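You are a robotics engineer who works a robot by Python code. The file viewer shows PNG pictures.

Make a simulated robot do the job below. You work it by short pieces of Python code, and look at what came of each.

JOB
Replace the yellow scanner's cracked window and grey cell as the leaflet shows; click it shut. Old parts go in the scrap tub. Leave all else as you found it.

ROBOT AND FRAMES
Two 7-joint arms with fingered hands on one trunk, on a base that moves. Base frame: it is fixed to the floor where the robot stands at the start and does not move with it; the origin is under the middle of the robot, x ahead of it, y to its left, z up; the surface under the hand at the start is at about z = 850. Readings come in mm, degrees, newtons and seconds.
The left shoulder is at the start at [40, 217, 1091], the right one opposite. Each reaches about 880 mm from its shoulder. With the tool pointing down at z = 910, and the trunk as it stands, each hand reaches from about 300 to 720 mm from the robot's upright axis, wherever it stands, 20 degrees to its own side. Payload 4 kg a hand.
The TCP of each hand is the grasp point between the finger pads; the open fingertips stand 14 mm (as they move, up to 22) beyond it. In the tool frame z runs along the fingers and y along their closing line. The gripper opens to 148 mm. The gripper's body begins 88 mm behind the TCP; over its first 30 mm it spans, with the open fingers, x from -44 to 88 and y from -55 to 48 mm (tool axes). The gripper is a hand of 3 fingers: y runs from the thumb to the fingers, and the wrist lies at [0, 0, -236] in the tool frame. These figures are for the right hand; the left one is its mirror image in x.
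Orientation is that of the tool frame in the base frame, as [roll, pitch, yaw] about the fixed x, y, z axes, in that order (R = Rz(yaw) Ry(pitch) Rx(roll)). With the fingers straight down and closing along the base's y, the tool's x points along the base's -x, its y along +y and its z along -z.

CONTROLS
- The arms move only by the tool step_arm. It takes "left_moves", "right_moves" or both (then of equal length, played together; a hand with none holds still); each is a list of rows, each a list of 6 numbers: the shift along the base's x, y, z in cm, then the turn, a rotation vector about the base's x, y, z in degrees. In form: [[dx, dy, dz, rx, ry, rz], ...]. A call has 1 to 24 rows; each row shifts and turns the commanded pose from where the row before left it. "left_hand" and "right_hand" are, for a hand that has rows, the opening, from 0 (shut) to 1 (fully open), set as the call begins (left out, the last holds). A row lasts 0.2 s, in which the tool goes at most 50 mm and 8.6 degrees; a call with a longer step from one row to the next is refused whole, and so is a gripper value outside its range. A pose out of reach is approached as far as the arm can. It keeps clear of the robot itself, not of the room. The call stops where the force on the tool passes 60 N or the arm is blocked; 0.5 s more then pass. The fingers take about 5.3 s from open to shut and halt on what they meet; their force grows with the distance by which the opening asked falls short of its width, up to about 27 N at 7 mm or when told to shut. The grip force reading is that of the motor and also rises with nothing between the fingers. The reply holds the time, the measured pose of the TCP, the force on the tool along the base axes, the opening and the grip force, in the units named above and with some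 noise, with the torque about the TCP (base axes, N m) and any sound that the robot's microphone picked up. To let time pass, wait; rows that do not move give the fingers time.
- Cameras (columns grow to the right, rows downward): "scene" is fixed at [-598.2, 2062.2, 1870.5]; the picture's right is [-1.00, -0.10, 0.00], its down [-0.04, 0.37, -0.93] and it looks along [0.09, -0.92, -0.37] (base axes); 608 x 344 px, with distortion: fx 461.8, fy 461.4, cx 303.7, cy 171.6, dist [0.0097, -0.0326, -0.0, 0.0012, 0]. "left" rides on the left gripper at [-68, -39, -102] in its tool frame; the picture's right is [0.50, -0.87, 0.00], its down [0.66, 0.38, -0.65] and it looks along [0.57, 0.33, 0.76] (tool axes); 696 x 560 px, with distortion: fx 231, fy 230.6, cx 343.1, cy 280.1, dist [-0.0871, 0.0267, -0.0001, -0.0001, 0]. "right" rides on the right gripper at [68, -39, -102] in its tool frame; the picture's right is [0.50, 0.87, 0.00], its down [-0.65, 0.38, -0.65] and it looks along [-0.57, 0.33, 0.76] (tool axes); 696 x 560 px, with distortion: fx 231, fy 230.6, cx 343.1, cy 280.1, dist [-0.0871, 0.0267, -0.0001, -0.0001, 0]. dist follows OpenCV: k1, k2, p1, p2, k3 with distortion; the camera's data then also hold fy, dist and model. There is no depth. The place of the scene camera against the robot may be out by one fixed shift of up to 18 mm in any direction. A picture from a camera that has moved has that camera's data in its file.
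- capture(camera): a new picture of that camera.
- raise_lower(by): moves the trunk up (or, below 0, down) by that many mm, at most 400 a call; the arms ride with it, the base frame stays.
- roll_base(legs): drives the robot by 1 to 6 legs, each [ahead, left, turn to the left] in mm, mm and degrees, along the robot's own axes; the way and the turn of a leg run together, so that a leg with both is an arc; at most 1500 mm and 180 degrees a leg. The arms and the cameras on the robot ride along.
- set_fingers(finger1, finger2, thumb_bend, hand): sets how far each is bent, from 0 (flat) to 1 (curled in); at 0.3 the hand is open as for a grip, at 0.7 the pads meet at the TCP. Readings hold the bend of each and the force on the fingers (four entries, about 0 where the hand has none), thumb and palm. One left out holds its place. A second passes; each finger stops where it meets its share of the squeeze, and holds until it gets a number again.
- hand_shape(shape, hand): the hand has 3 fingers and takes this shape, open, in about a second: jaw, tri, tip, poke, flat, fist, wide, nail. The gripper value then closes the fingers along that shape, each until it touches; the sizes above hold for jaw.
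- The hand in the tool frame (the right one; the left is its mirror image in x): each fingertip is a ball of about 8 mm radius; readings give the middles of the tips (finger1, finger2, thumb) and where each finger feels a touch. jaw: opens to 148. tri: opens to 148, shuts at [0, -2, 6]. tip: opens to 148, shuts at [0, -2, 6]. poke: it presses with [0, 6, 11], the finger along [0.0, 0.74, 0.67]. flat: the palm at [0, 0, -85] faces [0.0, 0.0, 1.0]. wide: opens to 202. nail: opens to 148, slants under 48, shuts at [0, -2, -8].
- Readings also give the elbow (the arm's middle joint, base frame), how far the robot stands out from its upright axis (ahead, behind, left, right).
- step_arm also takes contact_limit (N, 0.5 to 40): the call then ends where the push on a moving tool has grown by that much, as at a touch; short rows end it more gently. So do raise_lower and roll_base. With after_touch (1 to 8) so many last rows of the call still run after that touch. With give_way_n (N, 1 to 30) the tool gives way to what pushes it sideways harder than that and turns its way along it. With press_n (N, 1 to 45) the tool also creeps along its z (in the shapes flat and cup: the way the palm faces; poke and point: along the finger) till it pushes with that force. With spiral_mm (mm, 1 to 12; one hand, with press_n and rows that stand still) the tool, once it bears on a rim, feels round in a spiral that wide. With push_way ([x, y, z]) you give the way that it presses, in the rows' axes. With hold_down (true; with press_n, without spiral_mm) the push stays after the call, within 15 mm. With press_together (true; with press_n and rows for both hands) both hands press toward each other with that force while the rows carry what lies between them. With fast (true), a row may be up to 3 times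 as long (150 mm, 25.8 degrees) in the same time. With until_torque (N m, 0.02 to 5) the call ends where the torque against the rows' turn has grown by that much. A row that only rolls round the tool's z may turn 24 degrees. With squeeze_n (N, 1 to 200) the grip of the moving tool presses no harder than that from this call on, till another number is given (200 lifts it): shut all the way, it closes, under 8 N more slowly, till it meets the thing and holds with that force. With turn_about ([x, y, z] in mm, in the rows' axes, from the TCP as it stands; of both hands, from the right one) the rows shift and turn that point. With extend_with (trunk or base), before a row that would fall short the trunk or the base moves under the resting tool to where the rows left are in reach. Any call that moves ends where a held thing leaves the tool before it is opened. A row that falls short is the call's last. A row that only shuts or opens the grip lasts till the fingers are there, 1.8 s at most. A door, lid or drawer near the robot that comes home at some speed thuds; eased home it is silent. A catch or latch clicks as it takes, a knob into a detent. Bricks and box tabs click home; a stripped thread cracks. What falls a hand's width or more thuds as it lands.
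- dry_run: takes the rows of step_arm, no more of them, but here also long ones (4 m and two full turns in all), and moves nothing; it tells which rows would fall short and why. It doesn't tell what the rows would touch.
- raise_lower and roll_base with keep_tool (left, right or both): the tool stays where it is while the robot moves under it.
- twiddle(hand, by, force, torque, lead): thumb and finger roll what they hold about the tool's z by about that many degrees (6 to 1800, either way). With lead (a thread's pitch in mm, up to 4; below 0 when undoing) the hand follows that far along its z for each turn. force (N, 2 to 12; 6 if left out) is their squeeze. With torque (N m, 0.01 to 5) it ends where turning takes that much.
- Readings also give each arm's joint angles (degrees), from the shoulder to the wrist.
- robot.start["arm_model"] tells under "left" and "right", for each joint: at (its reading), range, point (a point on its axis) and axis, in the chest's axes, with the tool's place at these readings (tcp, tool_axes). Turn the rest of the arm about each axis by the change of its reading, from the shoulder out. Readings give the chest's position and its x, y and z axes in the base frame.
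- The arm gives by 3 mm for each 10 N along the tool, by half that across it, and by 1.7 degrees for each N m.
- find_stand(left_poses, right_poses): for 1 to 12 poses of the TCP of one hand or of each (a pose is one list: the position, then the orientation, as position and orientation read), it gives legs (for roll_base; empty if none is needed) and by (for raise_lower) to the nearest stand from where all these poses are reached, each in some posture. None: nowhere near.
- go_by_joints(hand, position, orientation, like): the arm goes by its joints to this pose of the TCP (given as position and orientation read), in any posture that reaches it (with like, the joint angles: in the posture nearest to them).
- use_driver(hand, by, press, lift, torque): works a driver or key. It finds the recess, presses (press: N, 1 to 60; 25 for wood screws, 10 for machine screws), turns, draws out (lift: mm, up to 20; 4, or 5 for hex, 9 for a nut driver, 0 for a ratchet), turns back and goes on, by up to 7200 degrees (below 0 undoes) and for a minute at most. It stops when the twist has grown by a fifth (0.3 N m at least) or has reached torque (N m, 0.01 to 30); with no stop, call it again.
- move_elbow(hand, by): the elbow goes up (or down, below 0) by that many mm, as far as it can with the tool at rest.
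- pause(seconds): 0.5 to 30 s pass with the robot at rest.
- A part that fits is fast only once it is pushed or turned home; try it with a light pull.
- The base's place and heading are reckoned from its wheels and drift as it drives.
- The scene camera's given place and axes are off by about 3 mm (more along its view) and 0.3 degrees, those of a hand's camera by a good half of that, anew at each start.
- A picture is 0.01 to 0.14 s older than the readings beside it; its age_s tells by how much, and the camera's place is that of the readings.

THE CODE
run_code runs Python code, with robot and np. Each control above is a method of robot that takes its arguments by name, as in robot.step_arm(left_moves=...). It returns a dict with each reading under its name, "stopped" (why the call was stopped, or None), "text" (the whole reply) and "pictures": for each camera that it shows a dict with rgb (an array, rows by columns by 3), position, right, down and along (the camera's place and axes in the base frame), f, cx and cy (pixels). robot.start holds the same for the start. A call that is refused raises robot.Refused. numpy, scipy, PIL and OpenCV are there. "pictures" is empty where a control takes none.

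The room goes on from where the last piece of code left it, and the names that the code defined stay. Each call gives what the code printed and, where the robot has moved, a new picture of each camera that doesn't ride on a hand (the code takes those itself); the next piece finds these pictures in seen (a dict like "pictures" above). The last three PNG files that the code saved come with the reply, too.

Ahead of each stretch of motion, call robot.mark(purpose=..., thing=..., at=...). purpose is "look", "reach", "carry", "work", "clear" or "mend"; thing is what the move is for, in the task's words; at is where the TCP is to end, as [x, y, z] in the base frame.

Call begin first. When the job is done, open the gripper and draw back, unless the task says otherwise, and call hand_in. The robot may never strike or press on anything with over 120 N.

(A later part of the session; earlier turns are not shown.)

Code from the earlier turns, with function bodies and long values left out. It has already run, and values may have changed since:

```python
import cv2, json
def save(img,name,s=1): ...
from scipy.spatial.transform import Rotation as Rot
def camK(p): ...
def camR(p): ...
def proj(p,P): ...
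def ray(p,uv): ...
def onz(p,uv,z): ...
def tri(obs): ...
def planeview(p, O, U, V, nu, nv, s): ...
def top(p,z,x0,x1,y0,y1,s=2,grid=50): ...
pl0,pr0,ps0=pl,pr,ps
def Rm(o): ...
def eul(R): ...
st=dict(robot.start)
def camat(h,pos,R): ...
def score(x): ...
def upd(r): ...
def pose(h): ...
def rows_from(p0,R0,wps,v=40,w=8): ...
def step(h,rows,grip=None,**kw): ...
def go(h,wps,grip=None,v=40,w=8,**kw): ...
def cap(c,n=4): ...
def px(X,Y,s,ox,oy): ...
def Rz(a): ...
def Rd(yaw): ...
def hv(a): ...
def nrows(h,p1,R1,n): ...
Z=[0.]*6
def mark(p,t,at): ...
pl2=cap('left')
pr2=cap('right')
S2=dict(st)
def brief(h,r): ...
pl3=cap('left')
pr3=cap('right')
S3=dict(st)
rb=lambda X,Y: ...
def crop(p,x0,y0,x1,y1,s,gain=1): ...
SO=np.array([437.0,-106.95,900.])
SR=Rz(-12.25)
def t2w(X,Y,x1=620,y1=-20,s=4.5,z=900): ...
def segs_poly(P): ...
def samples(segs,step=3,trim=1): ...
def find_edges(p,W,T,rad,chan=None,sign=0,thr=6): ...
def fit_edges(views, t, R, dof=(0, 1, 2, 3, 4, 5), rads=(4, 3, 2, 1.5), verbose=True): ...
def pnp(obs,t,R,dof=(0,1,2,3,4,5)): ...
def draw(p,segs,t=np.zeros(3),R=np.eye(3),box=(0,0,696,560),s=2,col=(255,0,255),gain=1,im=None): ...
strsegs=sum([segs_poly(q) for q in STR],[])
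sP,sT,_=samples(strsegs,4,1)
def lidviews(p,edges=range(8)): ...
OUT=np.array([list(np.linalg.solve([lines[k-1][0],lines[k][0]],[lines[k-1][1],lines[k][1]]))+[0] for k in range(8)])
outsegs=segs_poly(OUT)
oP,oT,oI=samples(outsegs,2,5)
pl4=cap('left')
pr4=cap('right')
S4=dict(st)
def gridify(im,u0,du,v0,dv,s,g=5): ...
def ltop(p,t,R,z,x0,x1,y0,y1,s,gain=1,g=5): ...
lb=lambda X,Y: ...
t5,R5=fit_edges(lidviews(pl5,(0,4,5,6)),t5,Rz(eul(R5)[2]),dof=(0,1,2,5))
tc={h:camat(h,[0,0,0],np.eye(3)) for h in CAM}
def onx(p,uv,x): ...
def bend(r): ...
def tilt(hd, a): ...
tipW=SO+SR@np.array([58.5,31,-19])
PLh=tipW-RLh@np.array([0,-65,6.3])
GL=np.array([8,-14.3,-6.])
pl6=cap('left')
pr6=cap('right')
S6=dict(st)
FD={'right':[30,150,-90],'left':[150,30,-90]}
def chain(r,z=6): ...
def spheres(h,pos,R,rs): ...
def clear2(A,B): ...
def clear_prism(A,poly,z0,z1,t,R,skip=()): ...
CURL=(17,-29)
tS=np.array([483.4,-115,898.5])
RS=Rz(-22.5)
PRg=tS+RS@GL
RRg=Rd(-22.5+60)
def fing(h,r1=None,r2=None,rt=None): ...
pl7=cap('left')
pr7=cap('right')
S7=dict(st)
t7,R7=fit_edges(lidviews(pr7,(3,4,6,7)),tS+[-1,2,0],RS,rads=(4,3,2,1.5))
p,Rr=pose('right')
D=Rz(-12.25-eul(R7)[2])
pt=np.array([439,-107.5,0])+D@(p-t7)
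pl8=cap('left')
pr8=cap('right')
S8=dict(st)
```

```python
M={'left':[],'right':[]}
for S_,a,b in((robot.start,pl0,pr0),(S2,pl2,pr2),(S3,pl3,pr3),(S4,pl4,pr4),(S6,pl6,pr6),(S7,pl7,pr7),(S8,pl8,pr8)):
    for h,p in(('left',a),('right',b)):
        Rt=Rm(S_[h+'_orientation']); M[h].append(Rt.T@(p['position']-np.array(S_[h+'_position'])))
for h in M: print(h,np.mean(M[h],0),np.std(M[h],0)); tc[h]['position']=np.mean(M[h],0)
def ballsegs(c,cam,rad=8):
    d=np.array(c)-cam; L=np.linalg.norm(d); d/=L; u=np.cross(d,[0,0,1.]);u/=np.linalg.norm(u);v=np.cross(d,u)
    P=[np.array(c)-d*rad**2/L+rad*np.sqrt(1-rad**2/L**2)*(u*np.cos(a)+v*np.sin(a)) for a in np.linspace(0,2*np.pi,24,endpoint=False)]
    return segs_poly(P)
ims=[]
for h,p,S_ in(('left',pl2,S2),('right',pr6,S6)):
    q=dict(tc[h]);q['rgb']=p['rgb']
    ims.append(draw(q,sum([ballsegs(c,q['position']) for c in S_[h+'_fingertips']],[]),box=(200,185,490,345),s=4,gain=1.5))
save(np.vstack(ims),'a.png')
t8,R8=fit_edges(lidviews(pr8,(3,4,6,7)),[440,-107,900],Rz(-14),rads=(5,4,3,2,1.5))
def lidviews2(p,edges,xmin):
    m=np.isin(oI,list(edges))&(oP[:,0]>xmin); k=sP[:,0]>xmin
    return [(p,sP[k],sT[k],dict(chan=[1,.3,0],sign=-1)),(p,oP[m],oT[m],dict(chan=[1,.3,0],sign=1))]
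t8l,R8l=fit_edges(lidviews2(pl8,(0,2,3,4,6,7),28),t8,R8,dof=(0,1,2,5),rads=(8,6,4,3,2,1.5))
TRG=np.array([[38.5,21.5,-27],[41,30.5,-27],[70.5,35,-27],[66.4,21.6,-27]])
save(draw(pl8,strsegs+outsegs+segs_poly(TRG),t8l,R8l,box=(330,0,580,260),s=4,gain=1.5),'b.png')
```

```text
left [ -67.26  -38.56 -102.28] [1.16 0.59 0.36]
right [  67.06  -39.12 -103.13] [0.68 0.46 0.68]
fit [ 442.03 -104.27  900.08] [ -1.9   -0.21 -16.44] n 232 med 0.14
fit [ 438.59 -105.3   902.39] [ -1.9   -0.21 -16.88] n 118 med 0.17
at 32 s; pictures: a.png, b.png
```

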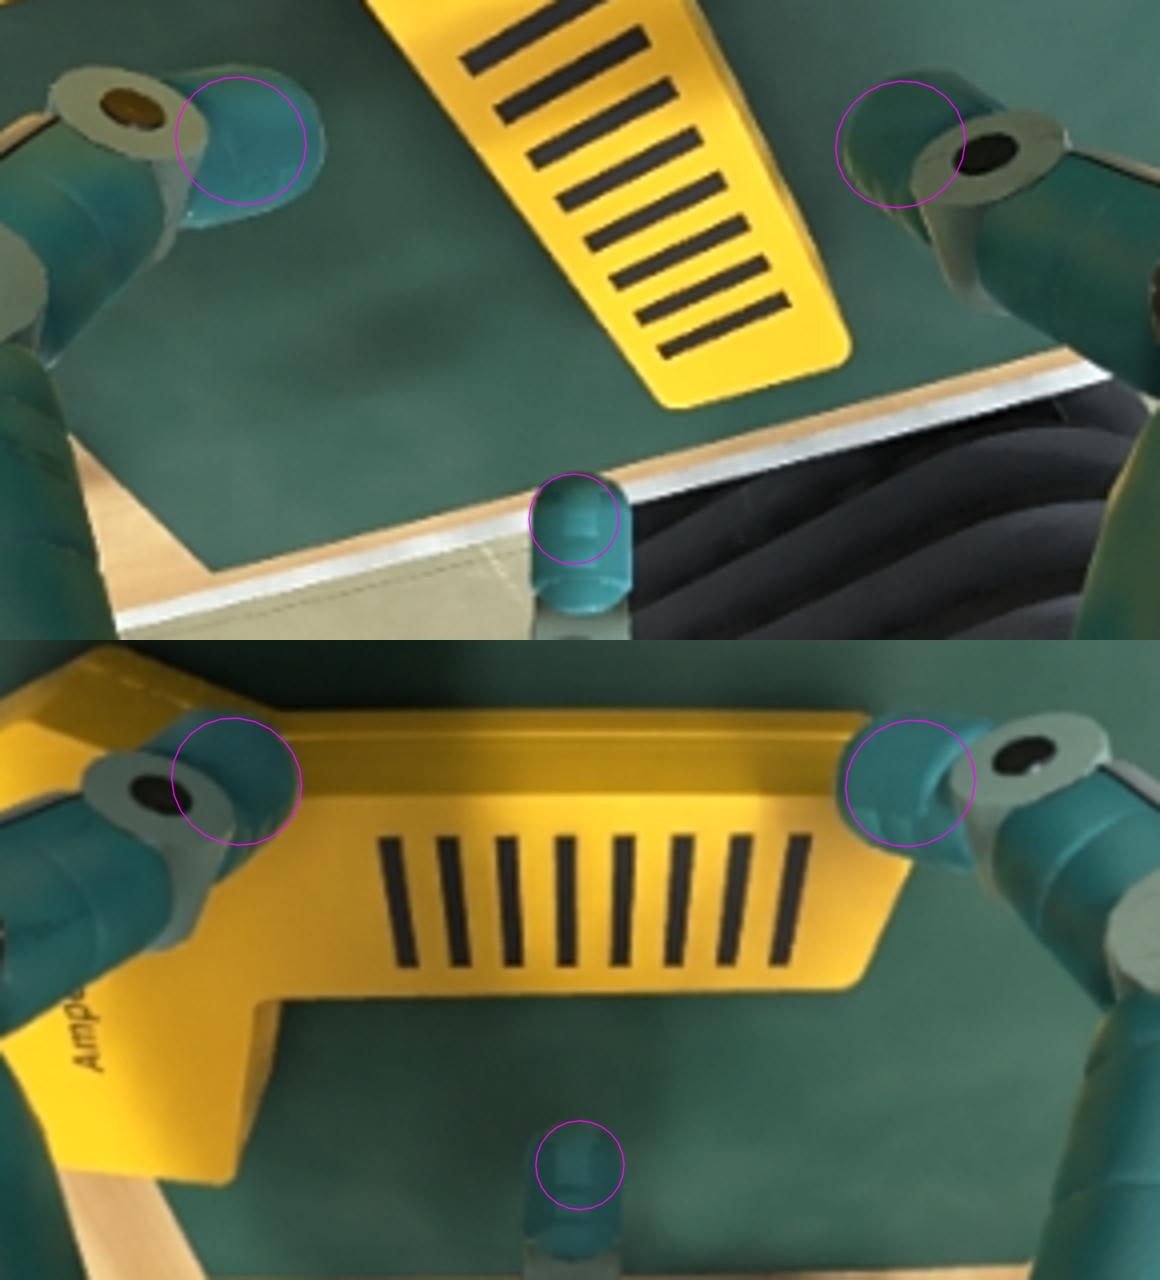

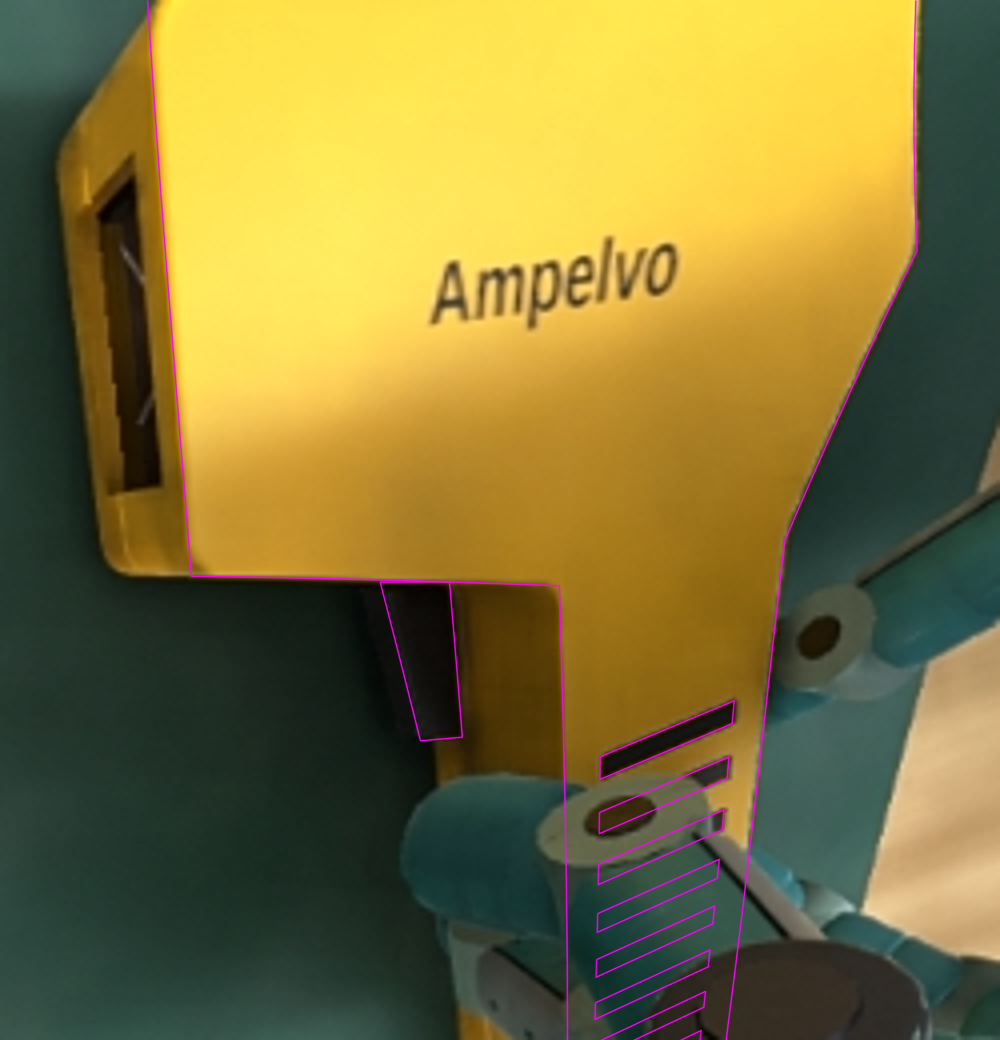

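```python
tc['left']['position']=tc['left']['position']-1.3*tc['left']['right']+.5*tc['left']['down']
tc['right']['position']=tc['right']['position']+.8*tc['right']['right']
def hand_from_cam(h,p):
    U,_,Vt=np.linalg.svd(camR(p).T@camR(tc[h])); R=U@Vt
    return p['position']-R@tc[h]['position'],R
pL,RL0=hand_from_cam('left',pl8); print(pL,eul(RL0))
hW=-16.7+98; RL=tilt(hW,23)@Rd(hW-90); TH=np.array([0.1,-59.1,4.9])
tip=t8l+R8l@np.array([57.5,31.3,-19]); PL=tip-RL@TH
A=spheres('left',PL,RL,[(18,-33),(18,-33),(59,5)])
pR,RR=pose('right')
print(PL,clear2(A,spheres('right',pR,Rz(-4)@RR,[22,42,22])),clear_prism(A,OUT,-24,0,t8l,R8l),(A[0][:,2]-A[1]-864)[:64].min())
P1=PL+hv(hW)*2+[0,0,8]
lr=rows_from(pL,RL0,[(PL+hv(hW)*10+[0,0,32],RL,10),(P1,RL,8)])
rr=nrows('right',pR,Rot.from_rotvec(1.2*hv(-16.5),degrees=True).as_matrix()@Rz(-4)@RR,len(lr))
print(robot.dry_run(left_moves=lr,right_moves=rr)['text'])
mark('reach',"the scanner's lower shell",PL)
r=upd(robot.step_arm(left_moves=lr,right_moves=rr)); brief('left',r);brief('right',r); print(r['right_fingertips'],r['left_fingertips'])
pl9=cap('left');pr9=cap('right'); S9=dict(st)
t9,R9=fit_edges(lidviews(pr9,(3,4,6,7)),t8,R8)
t9l,R9l=fit_edges(lidviews2(pl9,(0,2,3,7),28),t8l,R9,dof=(0,1,2,5),rads=(6,4,3,2,1.5))
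pL,RL0=hand_from_cam('left',pl9); print('tip in scanner',(pL+RL0@TH-t9l)@R9l)
save(draw(pl9,strsegs+outsegs+segs_poly(TRG),t9l,R9l,gain=1.3),'l.png'); save(pr9['rgb'],'r.png',2)
```

```text
[508.89  -0.71 919.39] [-160.1     0.05  175.85]
[511.2  -37.03 863.99] (np.float64(20.5), np.int64(53), np.int64(31)) (np.float64(1.9), 71) 5.270927658002961
every row is in reach
left fingertips at the last pose, as now bent (base frame): [[530.0, -16.0, 897.0], [499.0, -11.0, 898.0], [503.0, -89.0, 891.0]]
right fingertips at the last pose, as now bent (base frame): [[428.0, -129.0, 887.0], [461.0, -85.0, 886.0], [461.0, -142.0, 888.0]]
t 33.9 stopped: None |pos [510.4, -33.5, 871.2] ori [-156.9, -0.2, 171.5] F [0.0, -0.6, 0.5] T [0.03, 0.03, -0.07] w 58.9 gf 0.1 [0.0, 0.1, 0.1, 0.0, 0.1, 0.1]
    ['right_touch: [[10.7, 12.8, 4.2], [-34.9, 17.6, 6.4], [-5.3, -18.9, 4.5]]']
t 33.9 stopped: None |pos [445.3, -124.9, 893.1] ori [179.3, 1.2, -136.2] F [0.4, 0.0, 0.0] T [0.1, 0.03, 0.04] w 20.8 gf 12.1 [3.7, 12.6, 0.0, 0.1, 8.6, 0.0]
    ['right_touch: [[10.7, 12.8, 4.2], [-34.9, 17.6, 6.4], [-5.3, -18.9, 4.5]]']
[[15.5, 10.3, 5.2], [-38.5, 19.2, 8.0], [-0.4, -21.6, 3.8]] [[-15.5, 9.5, -32.8], [16.0, 9.1, -32.5], [-0.4, -54.4, 0.5]]
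fit [ 443.68 -103.6   899.71] [ -1.65  -0.26 -19.3 ] n 242 med 0.14
fit [ 440.53 -106.43  901.21] [ -1.65  -0.26 -19.44] n 73 med 0.17
tip in scanner [ 53.55  34.27 -10.19]
at 34 s; pictures: scene, l.png, r.png
```

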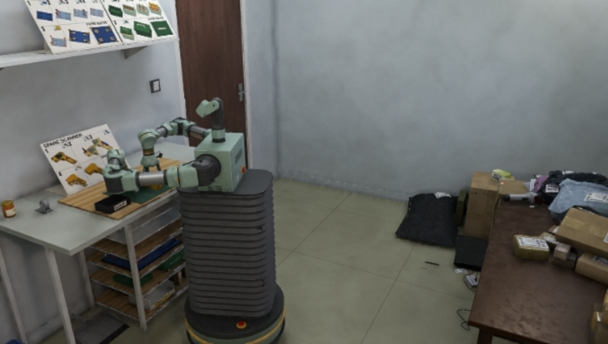

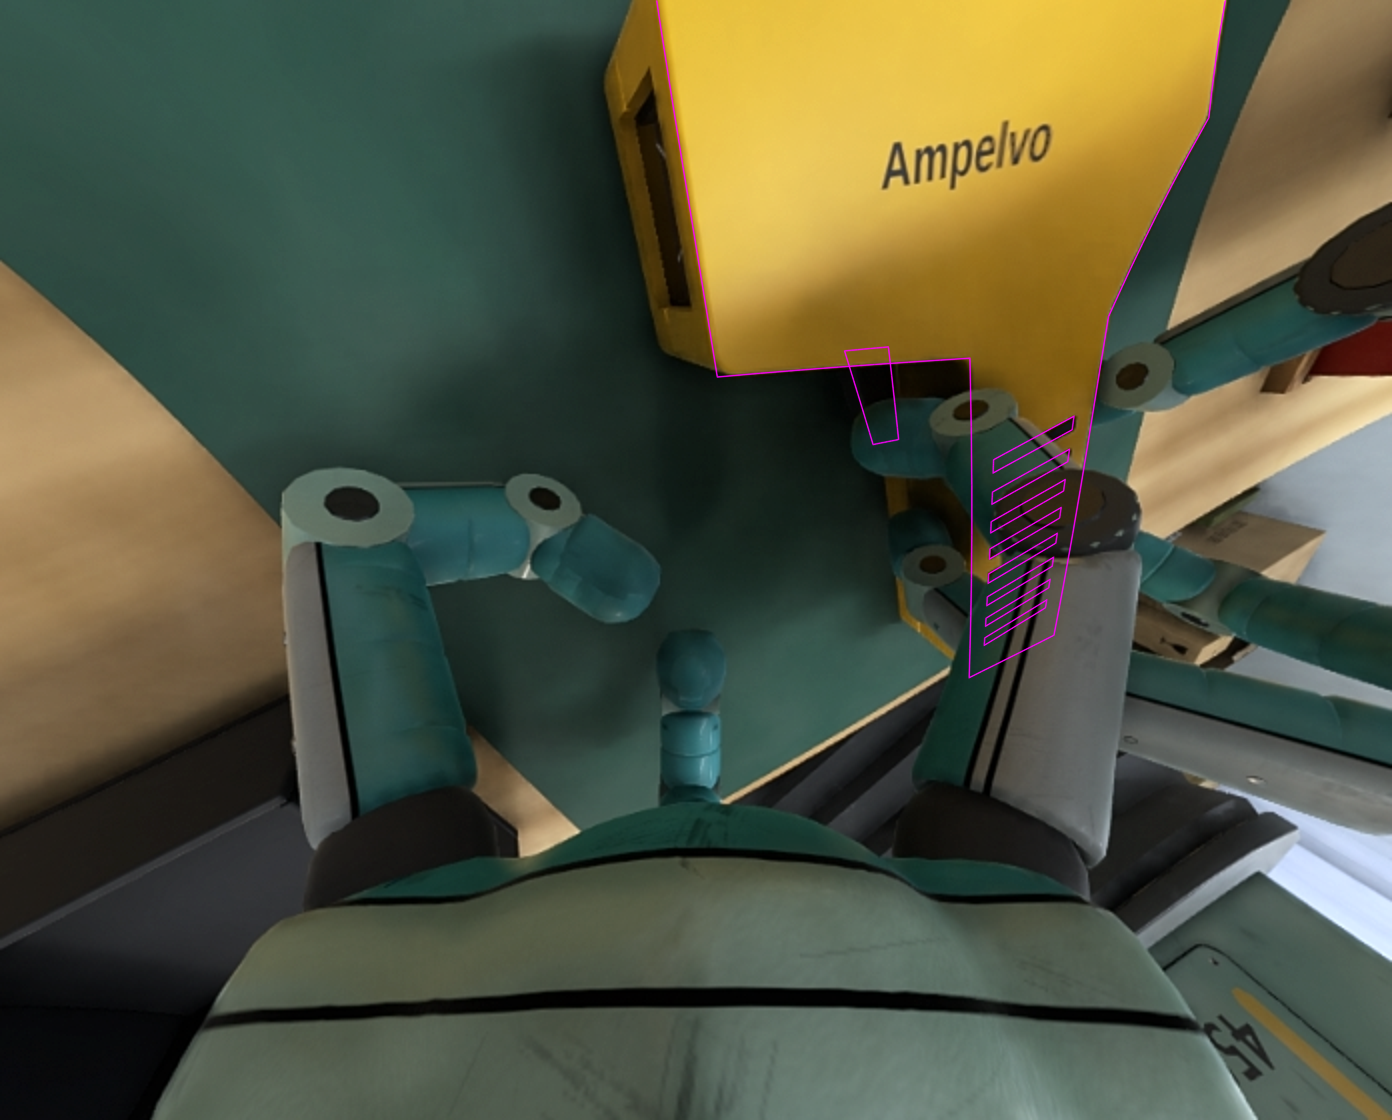

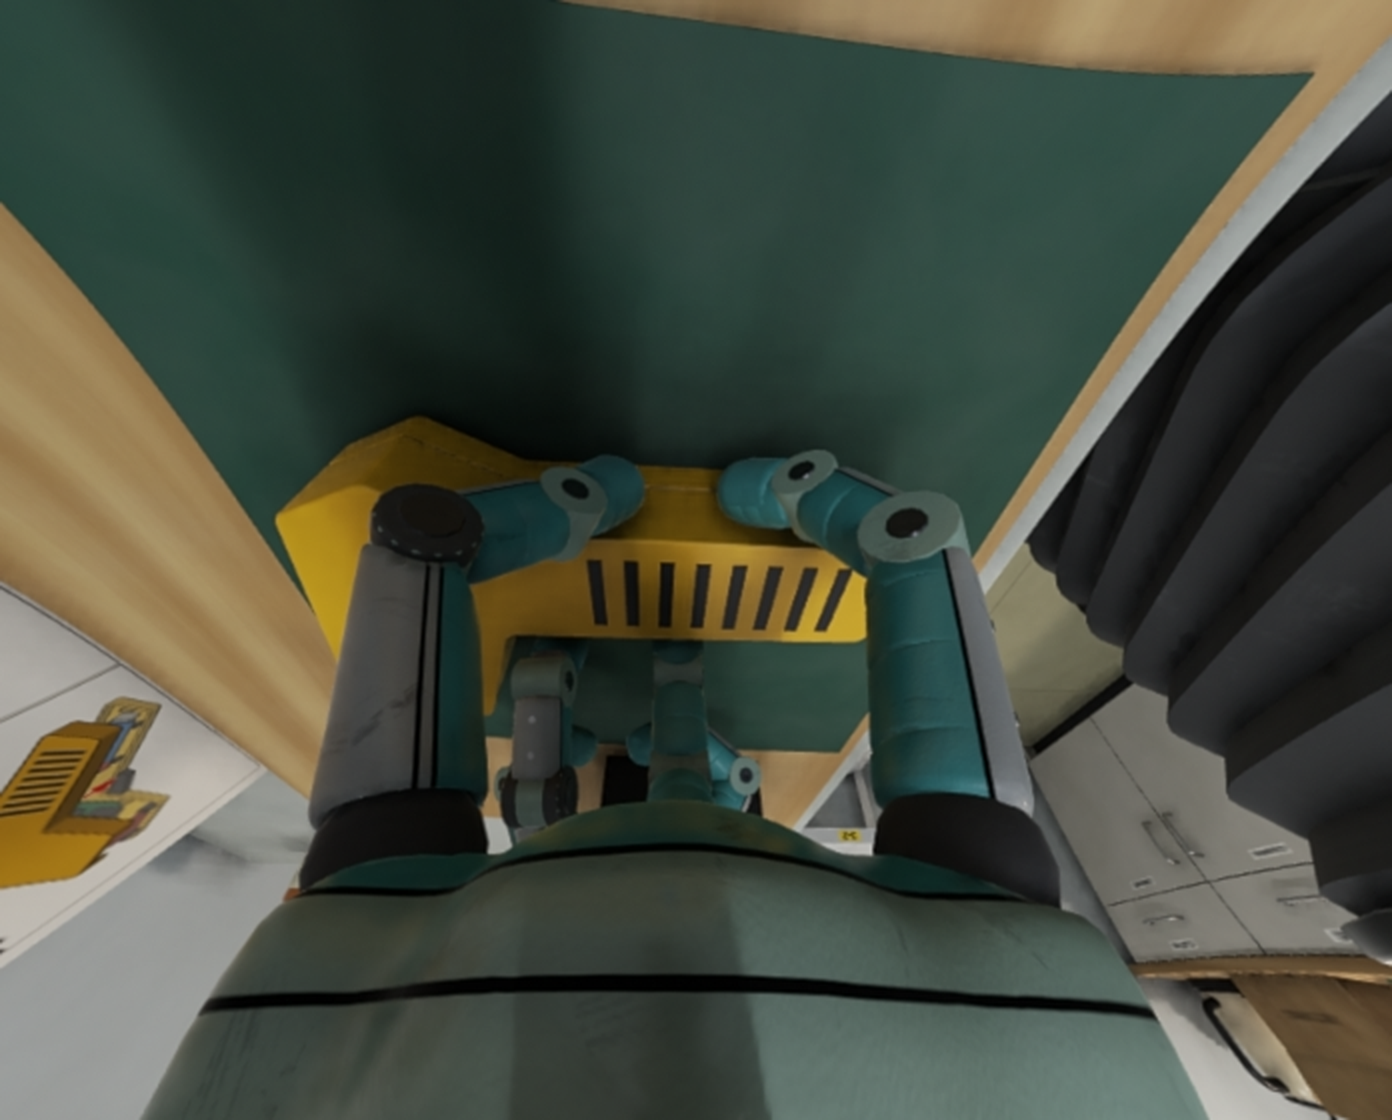

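```python
mark('mend',"the scanner's lower shell",pL+hv(hW)*20+[0,0,6])
r=step('left',rows_from(pL,RL0,[(pL+hv(hW)*20+[0,0,6],RL0,11)]))
r=upd(robot.set_fingers(hand='left',thumb_bend=0.22)); brief('left',r); print(r['left_fingertips'],r['left_bend'])
r=upd(robot.pause(seconds=1)); print(r['left_fingertips'],r['left_bend'],r['right_fingertips'])
pl10=cap('left');pr10=cap('right'); S10=dict(st)
save(pl10['rgb'],'l.png',2)
```

```text
t 34.8 stopped: None |pos [513.2, -16.0, 877.2] ori [-156.8, -0.2, 171.4] F [-0.2, 0.4, 0.8] T [0.02, 0.01, 0.02] w 58.9 gf 0.1 [0.1, 0.1, 0.0, 0.0, 0.0, 0.0]
    ['right_touch: [[10.2, 12.8, 5.0], [-35.2, 17.1, 6.9], [-5.3, -19.7, 4.1]]']
t 36.2 stopped: None |pos [513.3, -15.6, 876.7] ori [-156.9, -0.2, 171.4] F [-0.2, 0.2, 0.4] T [0.0, 0.0, -0.01] w 90.4 gf 0.1 [0.1, 0.0, 0.1, 0.0, 0.0, 0.0]
    ['left_mean force: [0.01, -0.16, -0.09]', 'right_mean force: [-0.34, -0.03, 0.41]', 'right_touch: [[10.8, 12.6, 5.4], [-35.1, 16.6, 6.8], [-5.8, -19.2, 4.6]]']
[[-15.5, 9.5, -32.8], [16.0, 9.1, -32.5], [0.1, -89.7, 2.4]] [0.78, 0.78, 0.12]
[[-15.5, 9.5, -32.8], [16.0, 9.1, -32.5], [0.5, -90.6, 2.1]] [0.78, 0.78, 0.18] [[15.5, 10.3, 5.2], [-38.5, 19.2, 8.0], [-0.4, -21.6, 3.8]]
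at 37 s; pictures: scene, l.png
```

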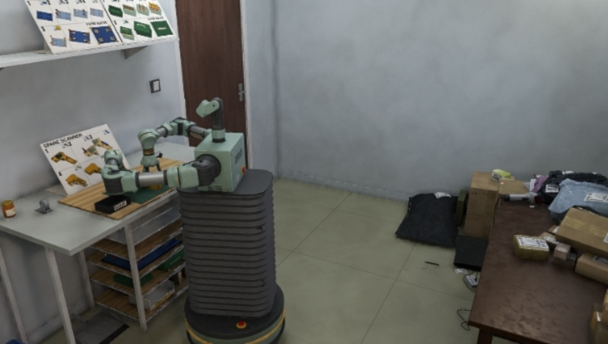

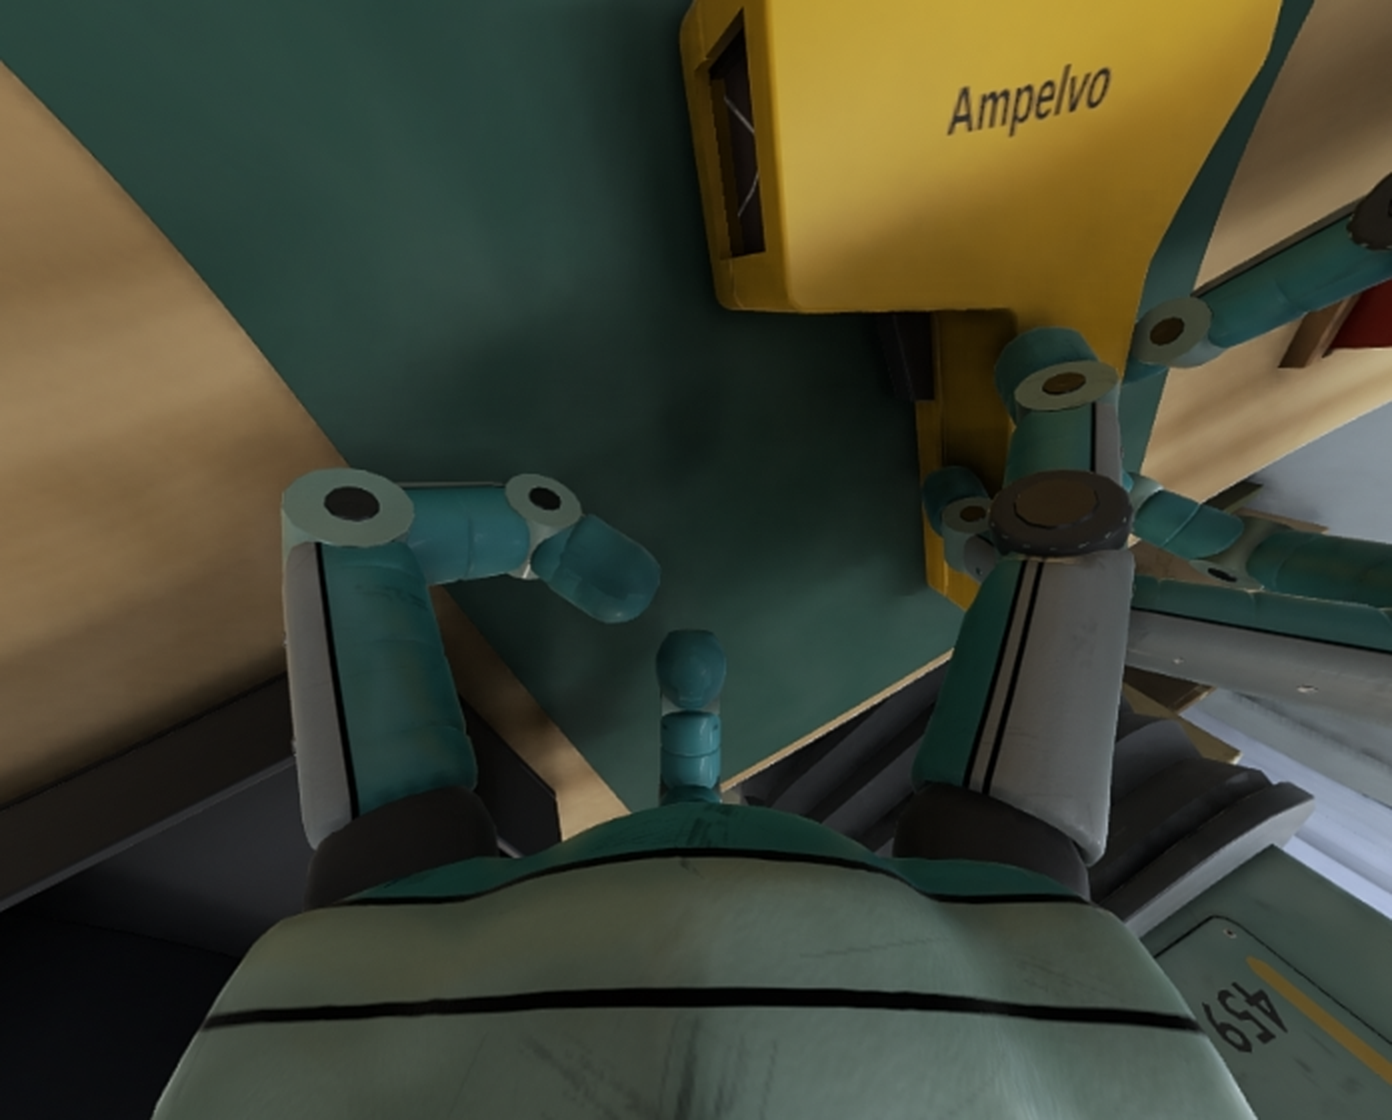

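```python
tl_,Rl_=fit_edges(lidviews2(pl10,(0,3,6,7),45),t9l,R9l,dof=(0,1,2,5),rads=(4,3,2,1.5))
pL,RL0=hand_from_cam('left',pl10); TH=np.array(st['left_fingertips'][2]); print('tip now',(pL+RL0@TH-tl_)@Rl_)
hW=-19.4+100; RL=tilt(hW,9)@Rd(hW-90)
def Ltip(q): return tl_+Rl_@np.array(q)-RL@TH
A=spheres('left',Ltip([57.5,31.5,-19]),RL,[(18,-33),(18,-33),(90,2)]); pR,RR=pose('right')
print(clear2(A,spheres('right',pR,RR,[22,42,22])),clear2(A,spheres('right',pR+[0,0,40],RR,[22,42,22])),(A[0][:,2]-A[1]-864)[:64].min())
lr=rows_from(pL,RL0,[(Ltip([55,36,6]),RL,8),(Ltip([57.5,31.7,-13]),RL,7)])
print(robot.dry_run(left_moves=lr)['text'])
mark('reach',"the scanner's lower shell",Ltip([57.5,31.5,-19]))
r=step('left',lr); print(r['left_fingertips'])
pl11=cap('left');pr11=cap('right'); S11=dict(st)
t11,R11=fit_edges(lidviews(pr11,(3,4,6,7)),t9,R9)
tl_,Rl_=fit_edges(lidviews2(pl11,(0,2,3,7),45),tl_,Rl_,dof=(0,1,2,5),rads=(5,4,3,2,1.5))
pL,RL0=hand_from_cam('left',pl11); print('tip in scanner',(pL+RL0@TH-tl_)@Rl_)
save(draw(pl11,outsegs+segs_poly(TRG),tl_,Rl_,box=(350,40,650,300),s=4,gain=1.6),'l.png'); save(pr11['rgb'],'r.png',2)
```

```text
fit [ 440.3  -106.09  901.59] [ -1.65  -0.26 -19.61] n 61 med 0.11
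tip now [55.05 26.2  10.08]
(np.float64(27.9), np.int64(55), np.int64(33)) (np.float64(35.7), np.int64(92), np.int64(31)) 17.42594987443499
every row is in reach
left fingertips at the last pose, as now bent (base frame): [[539.0, 6.0, 906.0], [507.0, 11.0, 907.0], [506.0, -94.0, 888.0]]
t 38.9 stopped: None |pos [520.5, -5.1, 875.4] ori [-171.0, -0.3, 170.3] F [-0.8, 0.5, 0.6] T [0.02, -0.02, 0.04] w 92.2 gf 0.0 [0.0, 0.0, 0.0, 0.1, 0.1, 0.0]
    ['right_touch: [[10.9, 12.7, 4.8], [-35.1, 17.4, 6.8], [-4.8, -19.3, 3.4]]']
[[-15.5, 9.5, -32.8], [16.0, 9.1, -32.5], [0.5, -90.6, 2.1]]
fit [ 443.93 -103.55  899.63] [ -1.66  -0.07 -19.44] n 238 med 0.16
fit [ 419.27 -116.78  855.52] [ -1.65  -0.26 -19.99] n 49 med 0.08
tip in scanner [72.39 48.06 31.79]
at 39 s; pictures: scene, l.png, r.png
```

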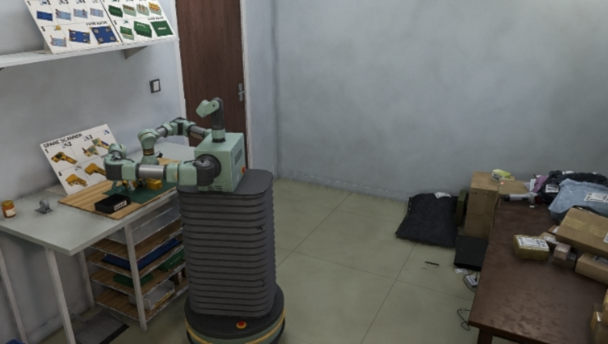

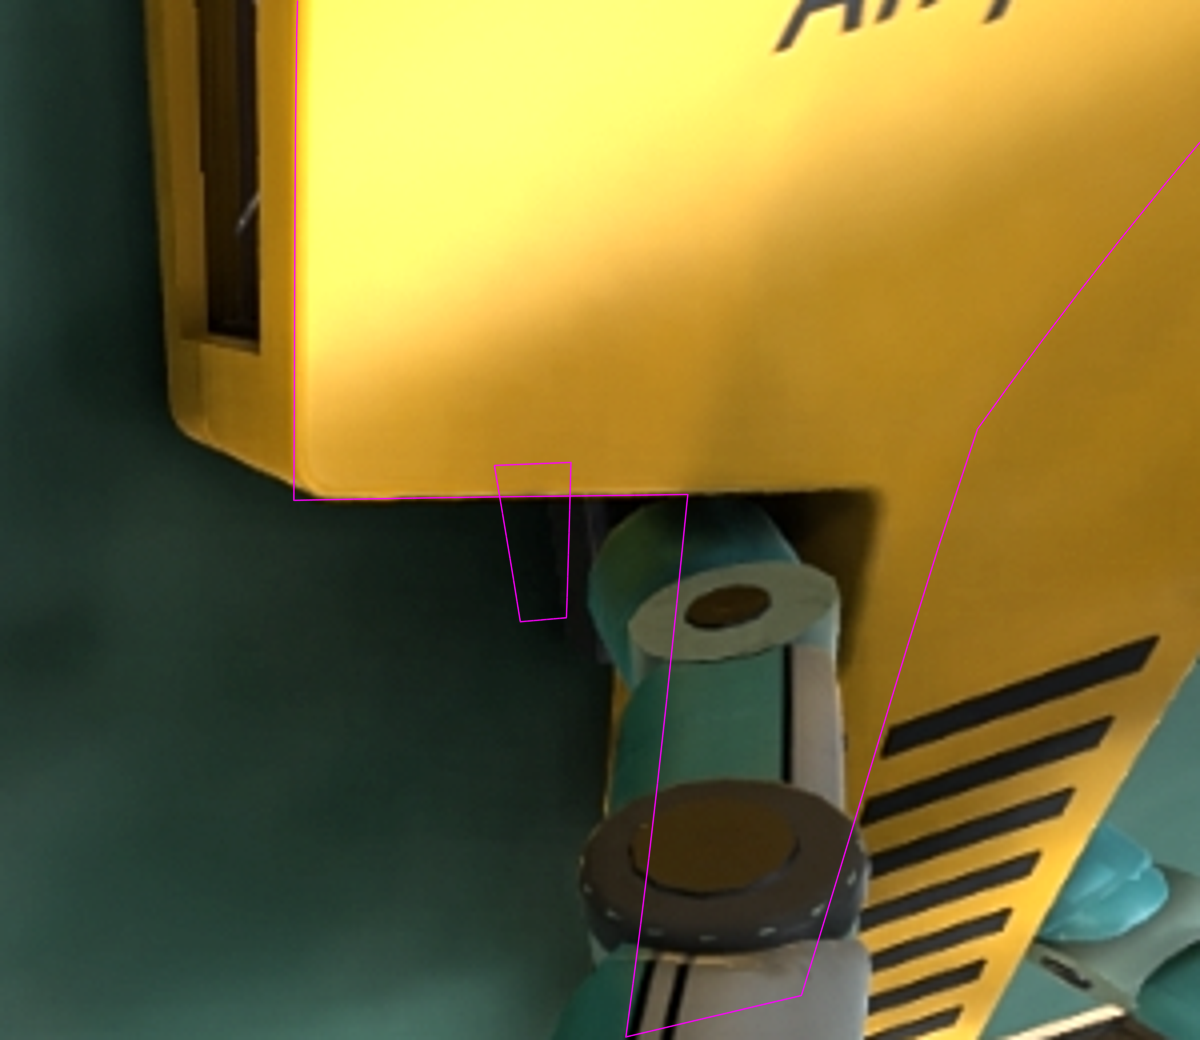

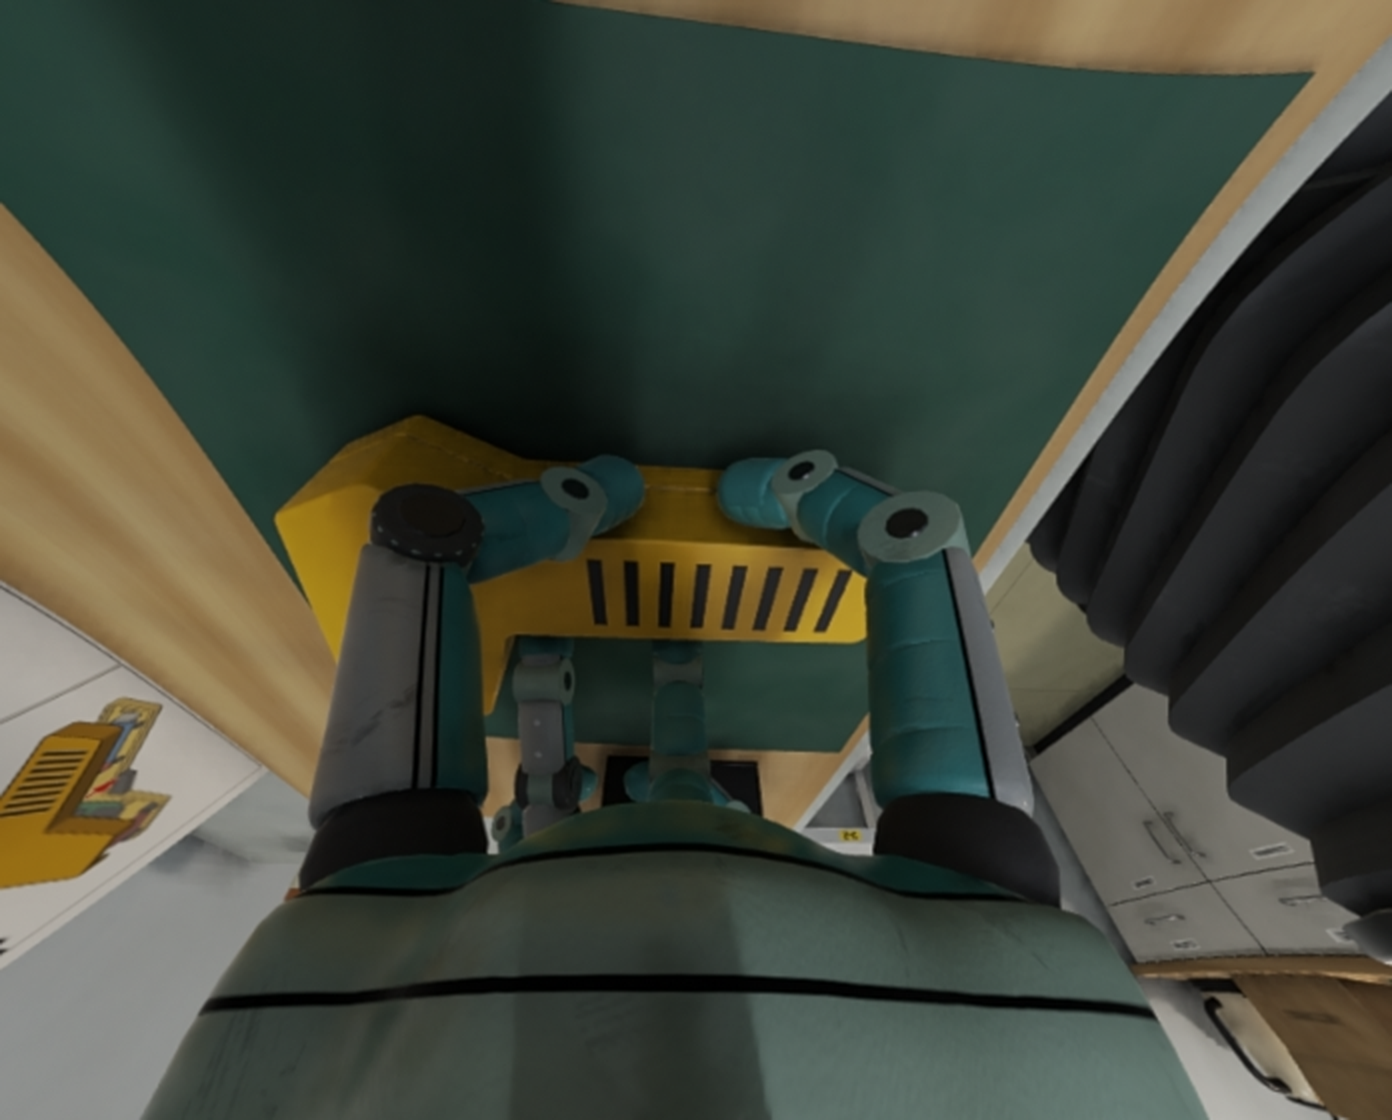

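```python
k=sP[:,1]<8; m=np.isin(oI,[0,7])
tl_,Rl_=fit_edges([(pl11,sP[k],sT[k],dict(chan=[1,.3,0],sign=-1)),(pl11,oP[m],oT[m],dict(chan=[1,.3,0],sign=1))],t9l,R9l,rads=(5,4,3,2,1.5))
print('tip in scanner',(pL+RL0@TH-tl_)@Rl_)
im=draw(pl11,outsegs+strsegs+segs_poly(TRG),tl_,Rl_,box=(420,100,650,300),s=5,gain=1.8)
save(draw(pl11,ballsegs(pL+RL0@TH,pl11['position']),box=(420,100,650,300),s=5,im=im,col=(255,255,255)),'l.png')
```

```text
fit [ 439.51 -105.61  900.97] [ -2.18  -0.76 -19.66] n 123 med 0.25
tip in scanner [ 57.04  31.77 -14.3 ]
at 39 s; pictures: l.png
```

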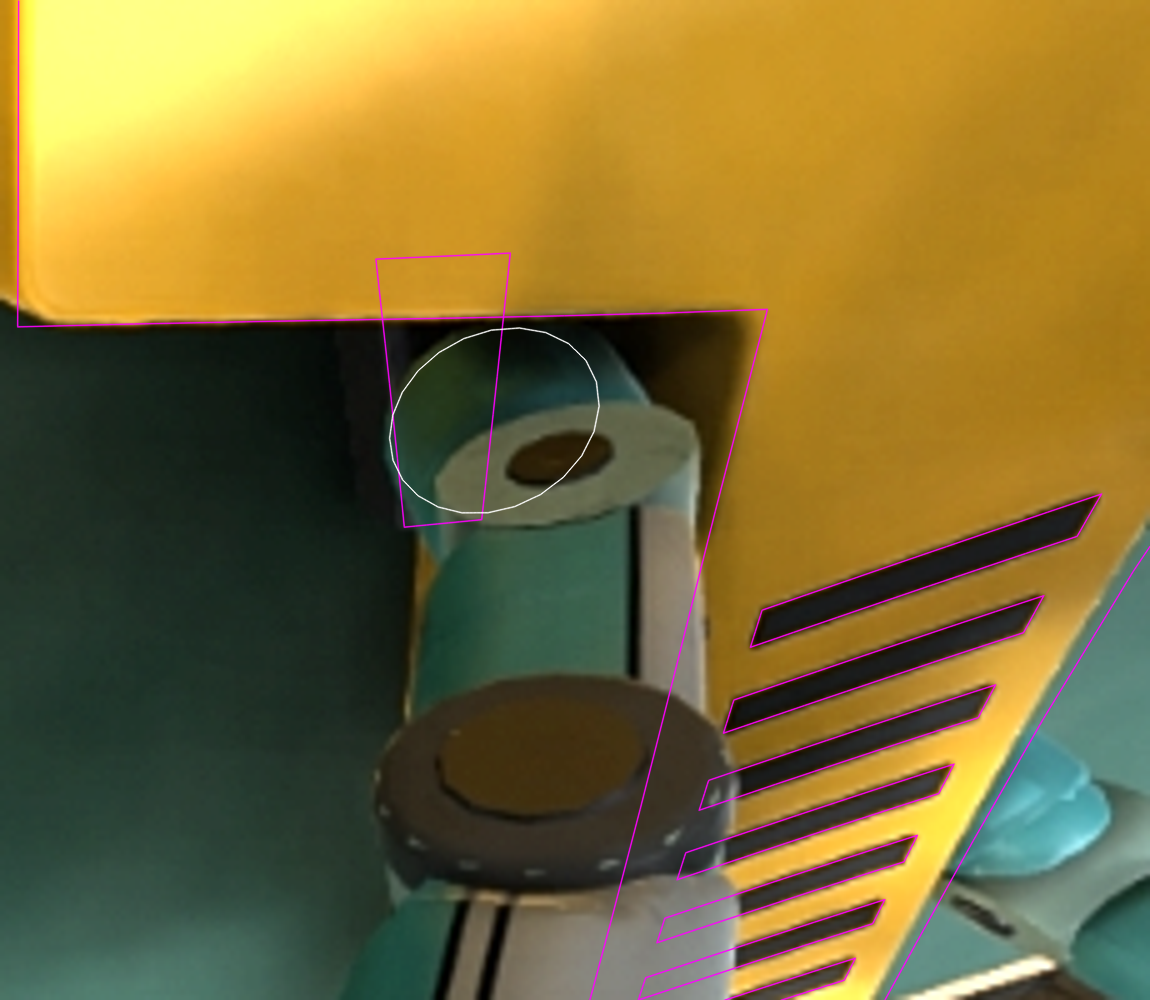

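```python
def rowv(d,n=1,rv=(0,0,0)): return [[float(a) for a in list(np.array(d,float)/10/n)+list(np.array(rv,float)/n)]]*n
mark('work',"the scanner's lower shell",pL+[0,0,-12])
r=step('left',rowv(-1.0*hv(70.4)+[0,0,-5],2)+rowv([0,0,-10],5)+[Z]*2,contact_limit=20); print(r['left_fingertips']); brief('right',r)
pl12=cap('left');pr12=cap('right'); S12=dict(st)
t12,R12=fit_edges(lidviews(pr12,(3,4,6,7)),t11,R11)
tl_,Rl_=fit_edges([(pl12,sP[k],sT[k],dict(chan=[1,.3,0],sign=-1)),(pl12,oP[m],oT[m],dict(chan=[1,.3,0],sign=1))],tl_,Rl_,rads=(5,4,3,2,1.5))
pL,RL0=hand_from_cam('left',pl12);TH=np.array(st['left_fingertips'][2]);print('tip in scanner',(pL+RL0@TH-tl_)@Rl_)
save(draw(pl12,outsegs+segs_poly(TRG),tl_,Rl_,box=(420,100,650,300),s=5,gain=1.8),'l.png'); save(pr12['rgb'],'r.png',2)
```

```text
t 40.9 stopped: None |pos [521.3, -5.5, 863.5] ori [-170.0, -0.1, 170.2] F [-0.3, 4.2, 5.6] T [-0.57, 0.1, -0.11] w 95.2 gf 4.2 [0.1, 0.0, 0.0, 0.0, 8.5, 0.0]
    ['left_mean force: [0.03, 4.64, 5.76]', 'left_touch: [-, -, [2.4, -98.4, 4.2]]', 'right_mean force: [-1.18, -3.58, -1.37]', 'right_touch: [[10.7, 12.7, 5.8], [-34.9, 15.8, 6.4], [-4.7, -20.2, 4.3]]']
[[-15.5, 9.5, -32.8], [16.0, 9.1, -32.5], [0.3, -95.9, -2.4]]
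t 40.9 stopped: None |pos [445.4, -125.4, 893.3] ori [179.2, 1.2, -136.5] F [-1.5, -2.6, -1.9] T [0.17, 0.01, -0.05] w 21.0 gf 14.5 [3.5, 12.1, 0.0, 0.0, 12.2, 0.0]
    ['left_mean force: [0.03, 4.64, 5.76]', 'left_touch: [-, -, [2.4, -98.4, 4.2]]', 'right_mean force: [-1.18, -3.58, -1.37]', 'right_touch: [[10.7, 12.7, 5.8], [-34.9, 15.8, 6.4], [-4.7, -20.2, 4.3]]']
fit [ 442.6  -106.52  898.23] [ -0.77   0.26 -20.24] n 237 med 0.15
fit [ 442.73 -105.1   902.72] [ -3.39  -0.72 -19.92] n 112 med 0.25
tip in scanner [ 55.28  27.58 -18.39]
at 41 s; pictures: scene, l.png, r.png
```

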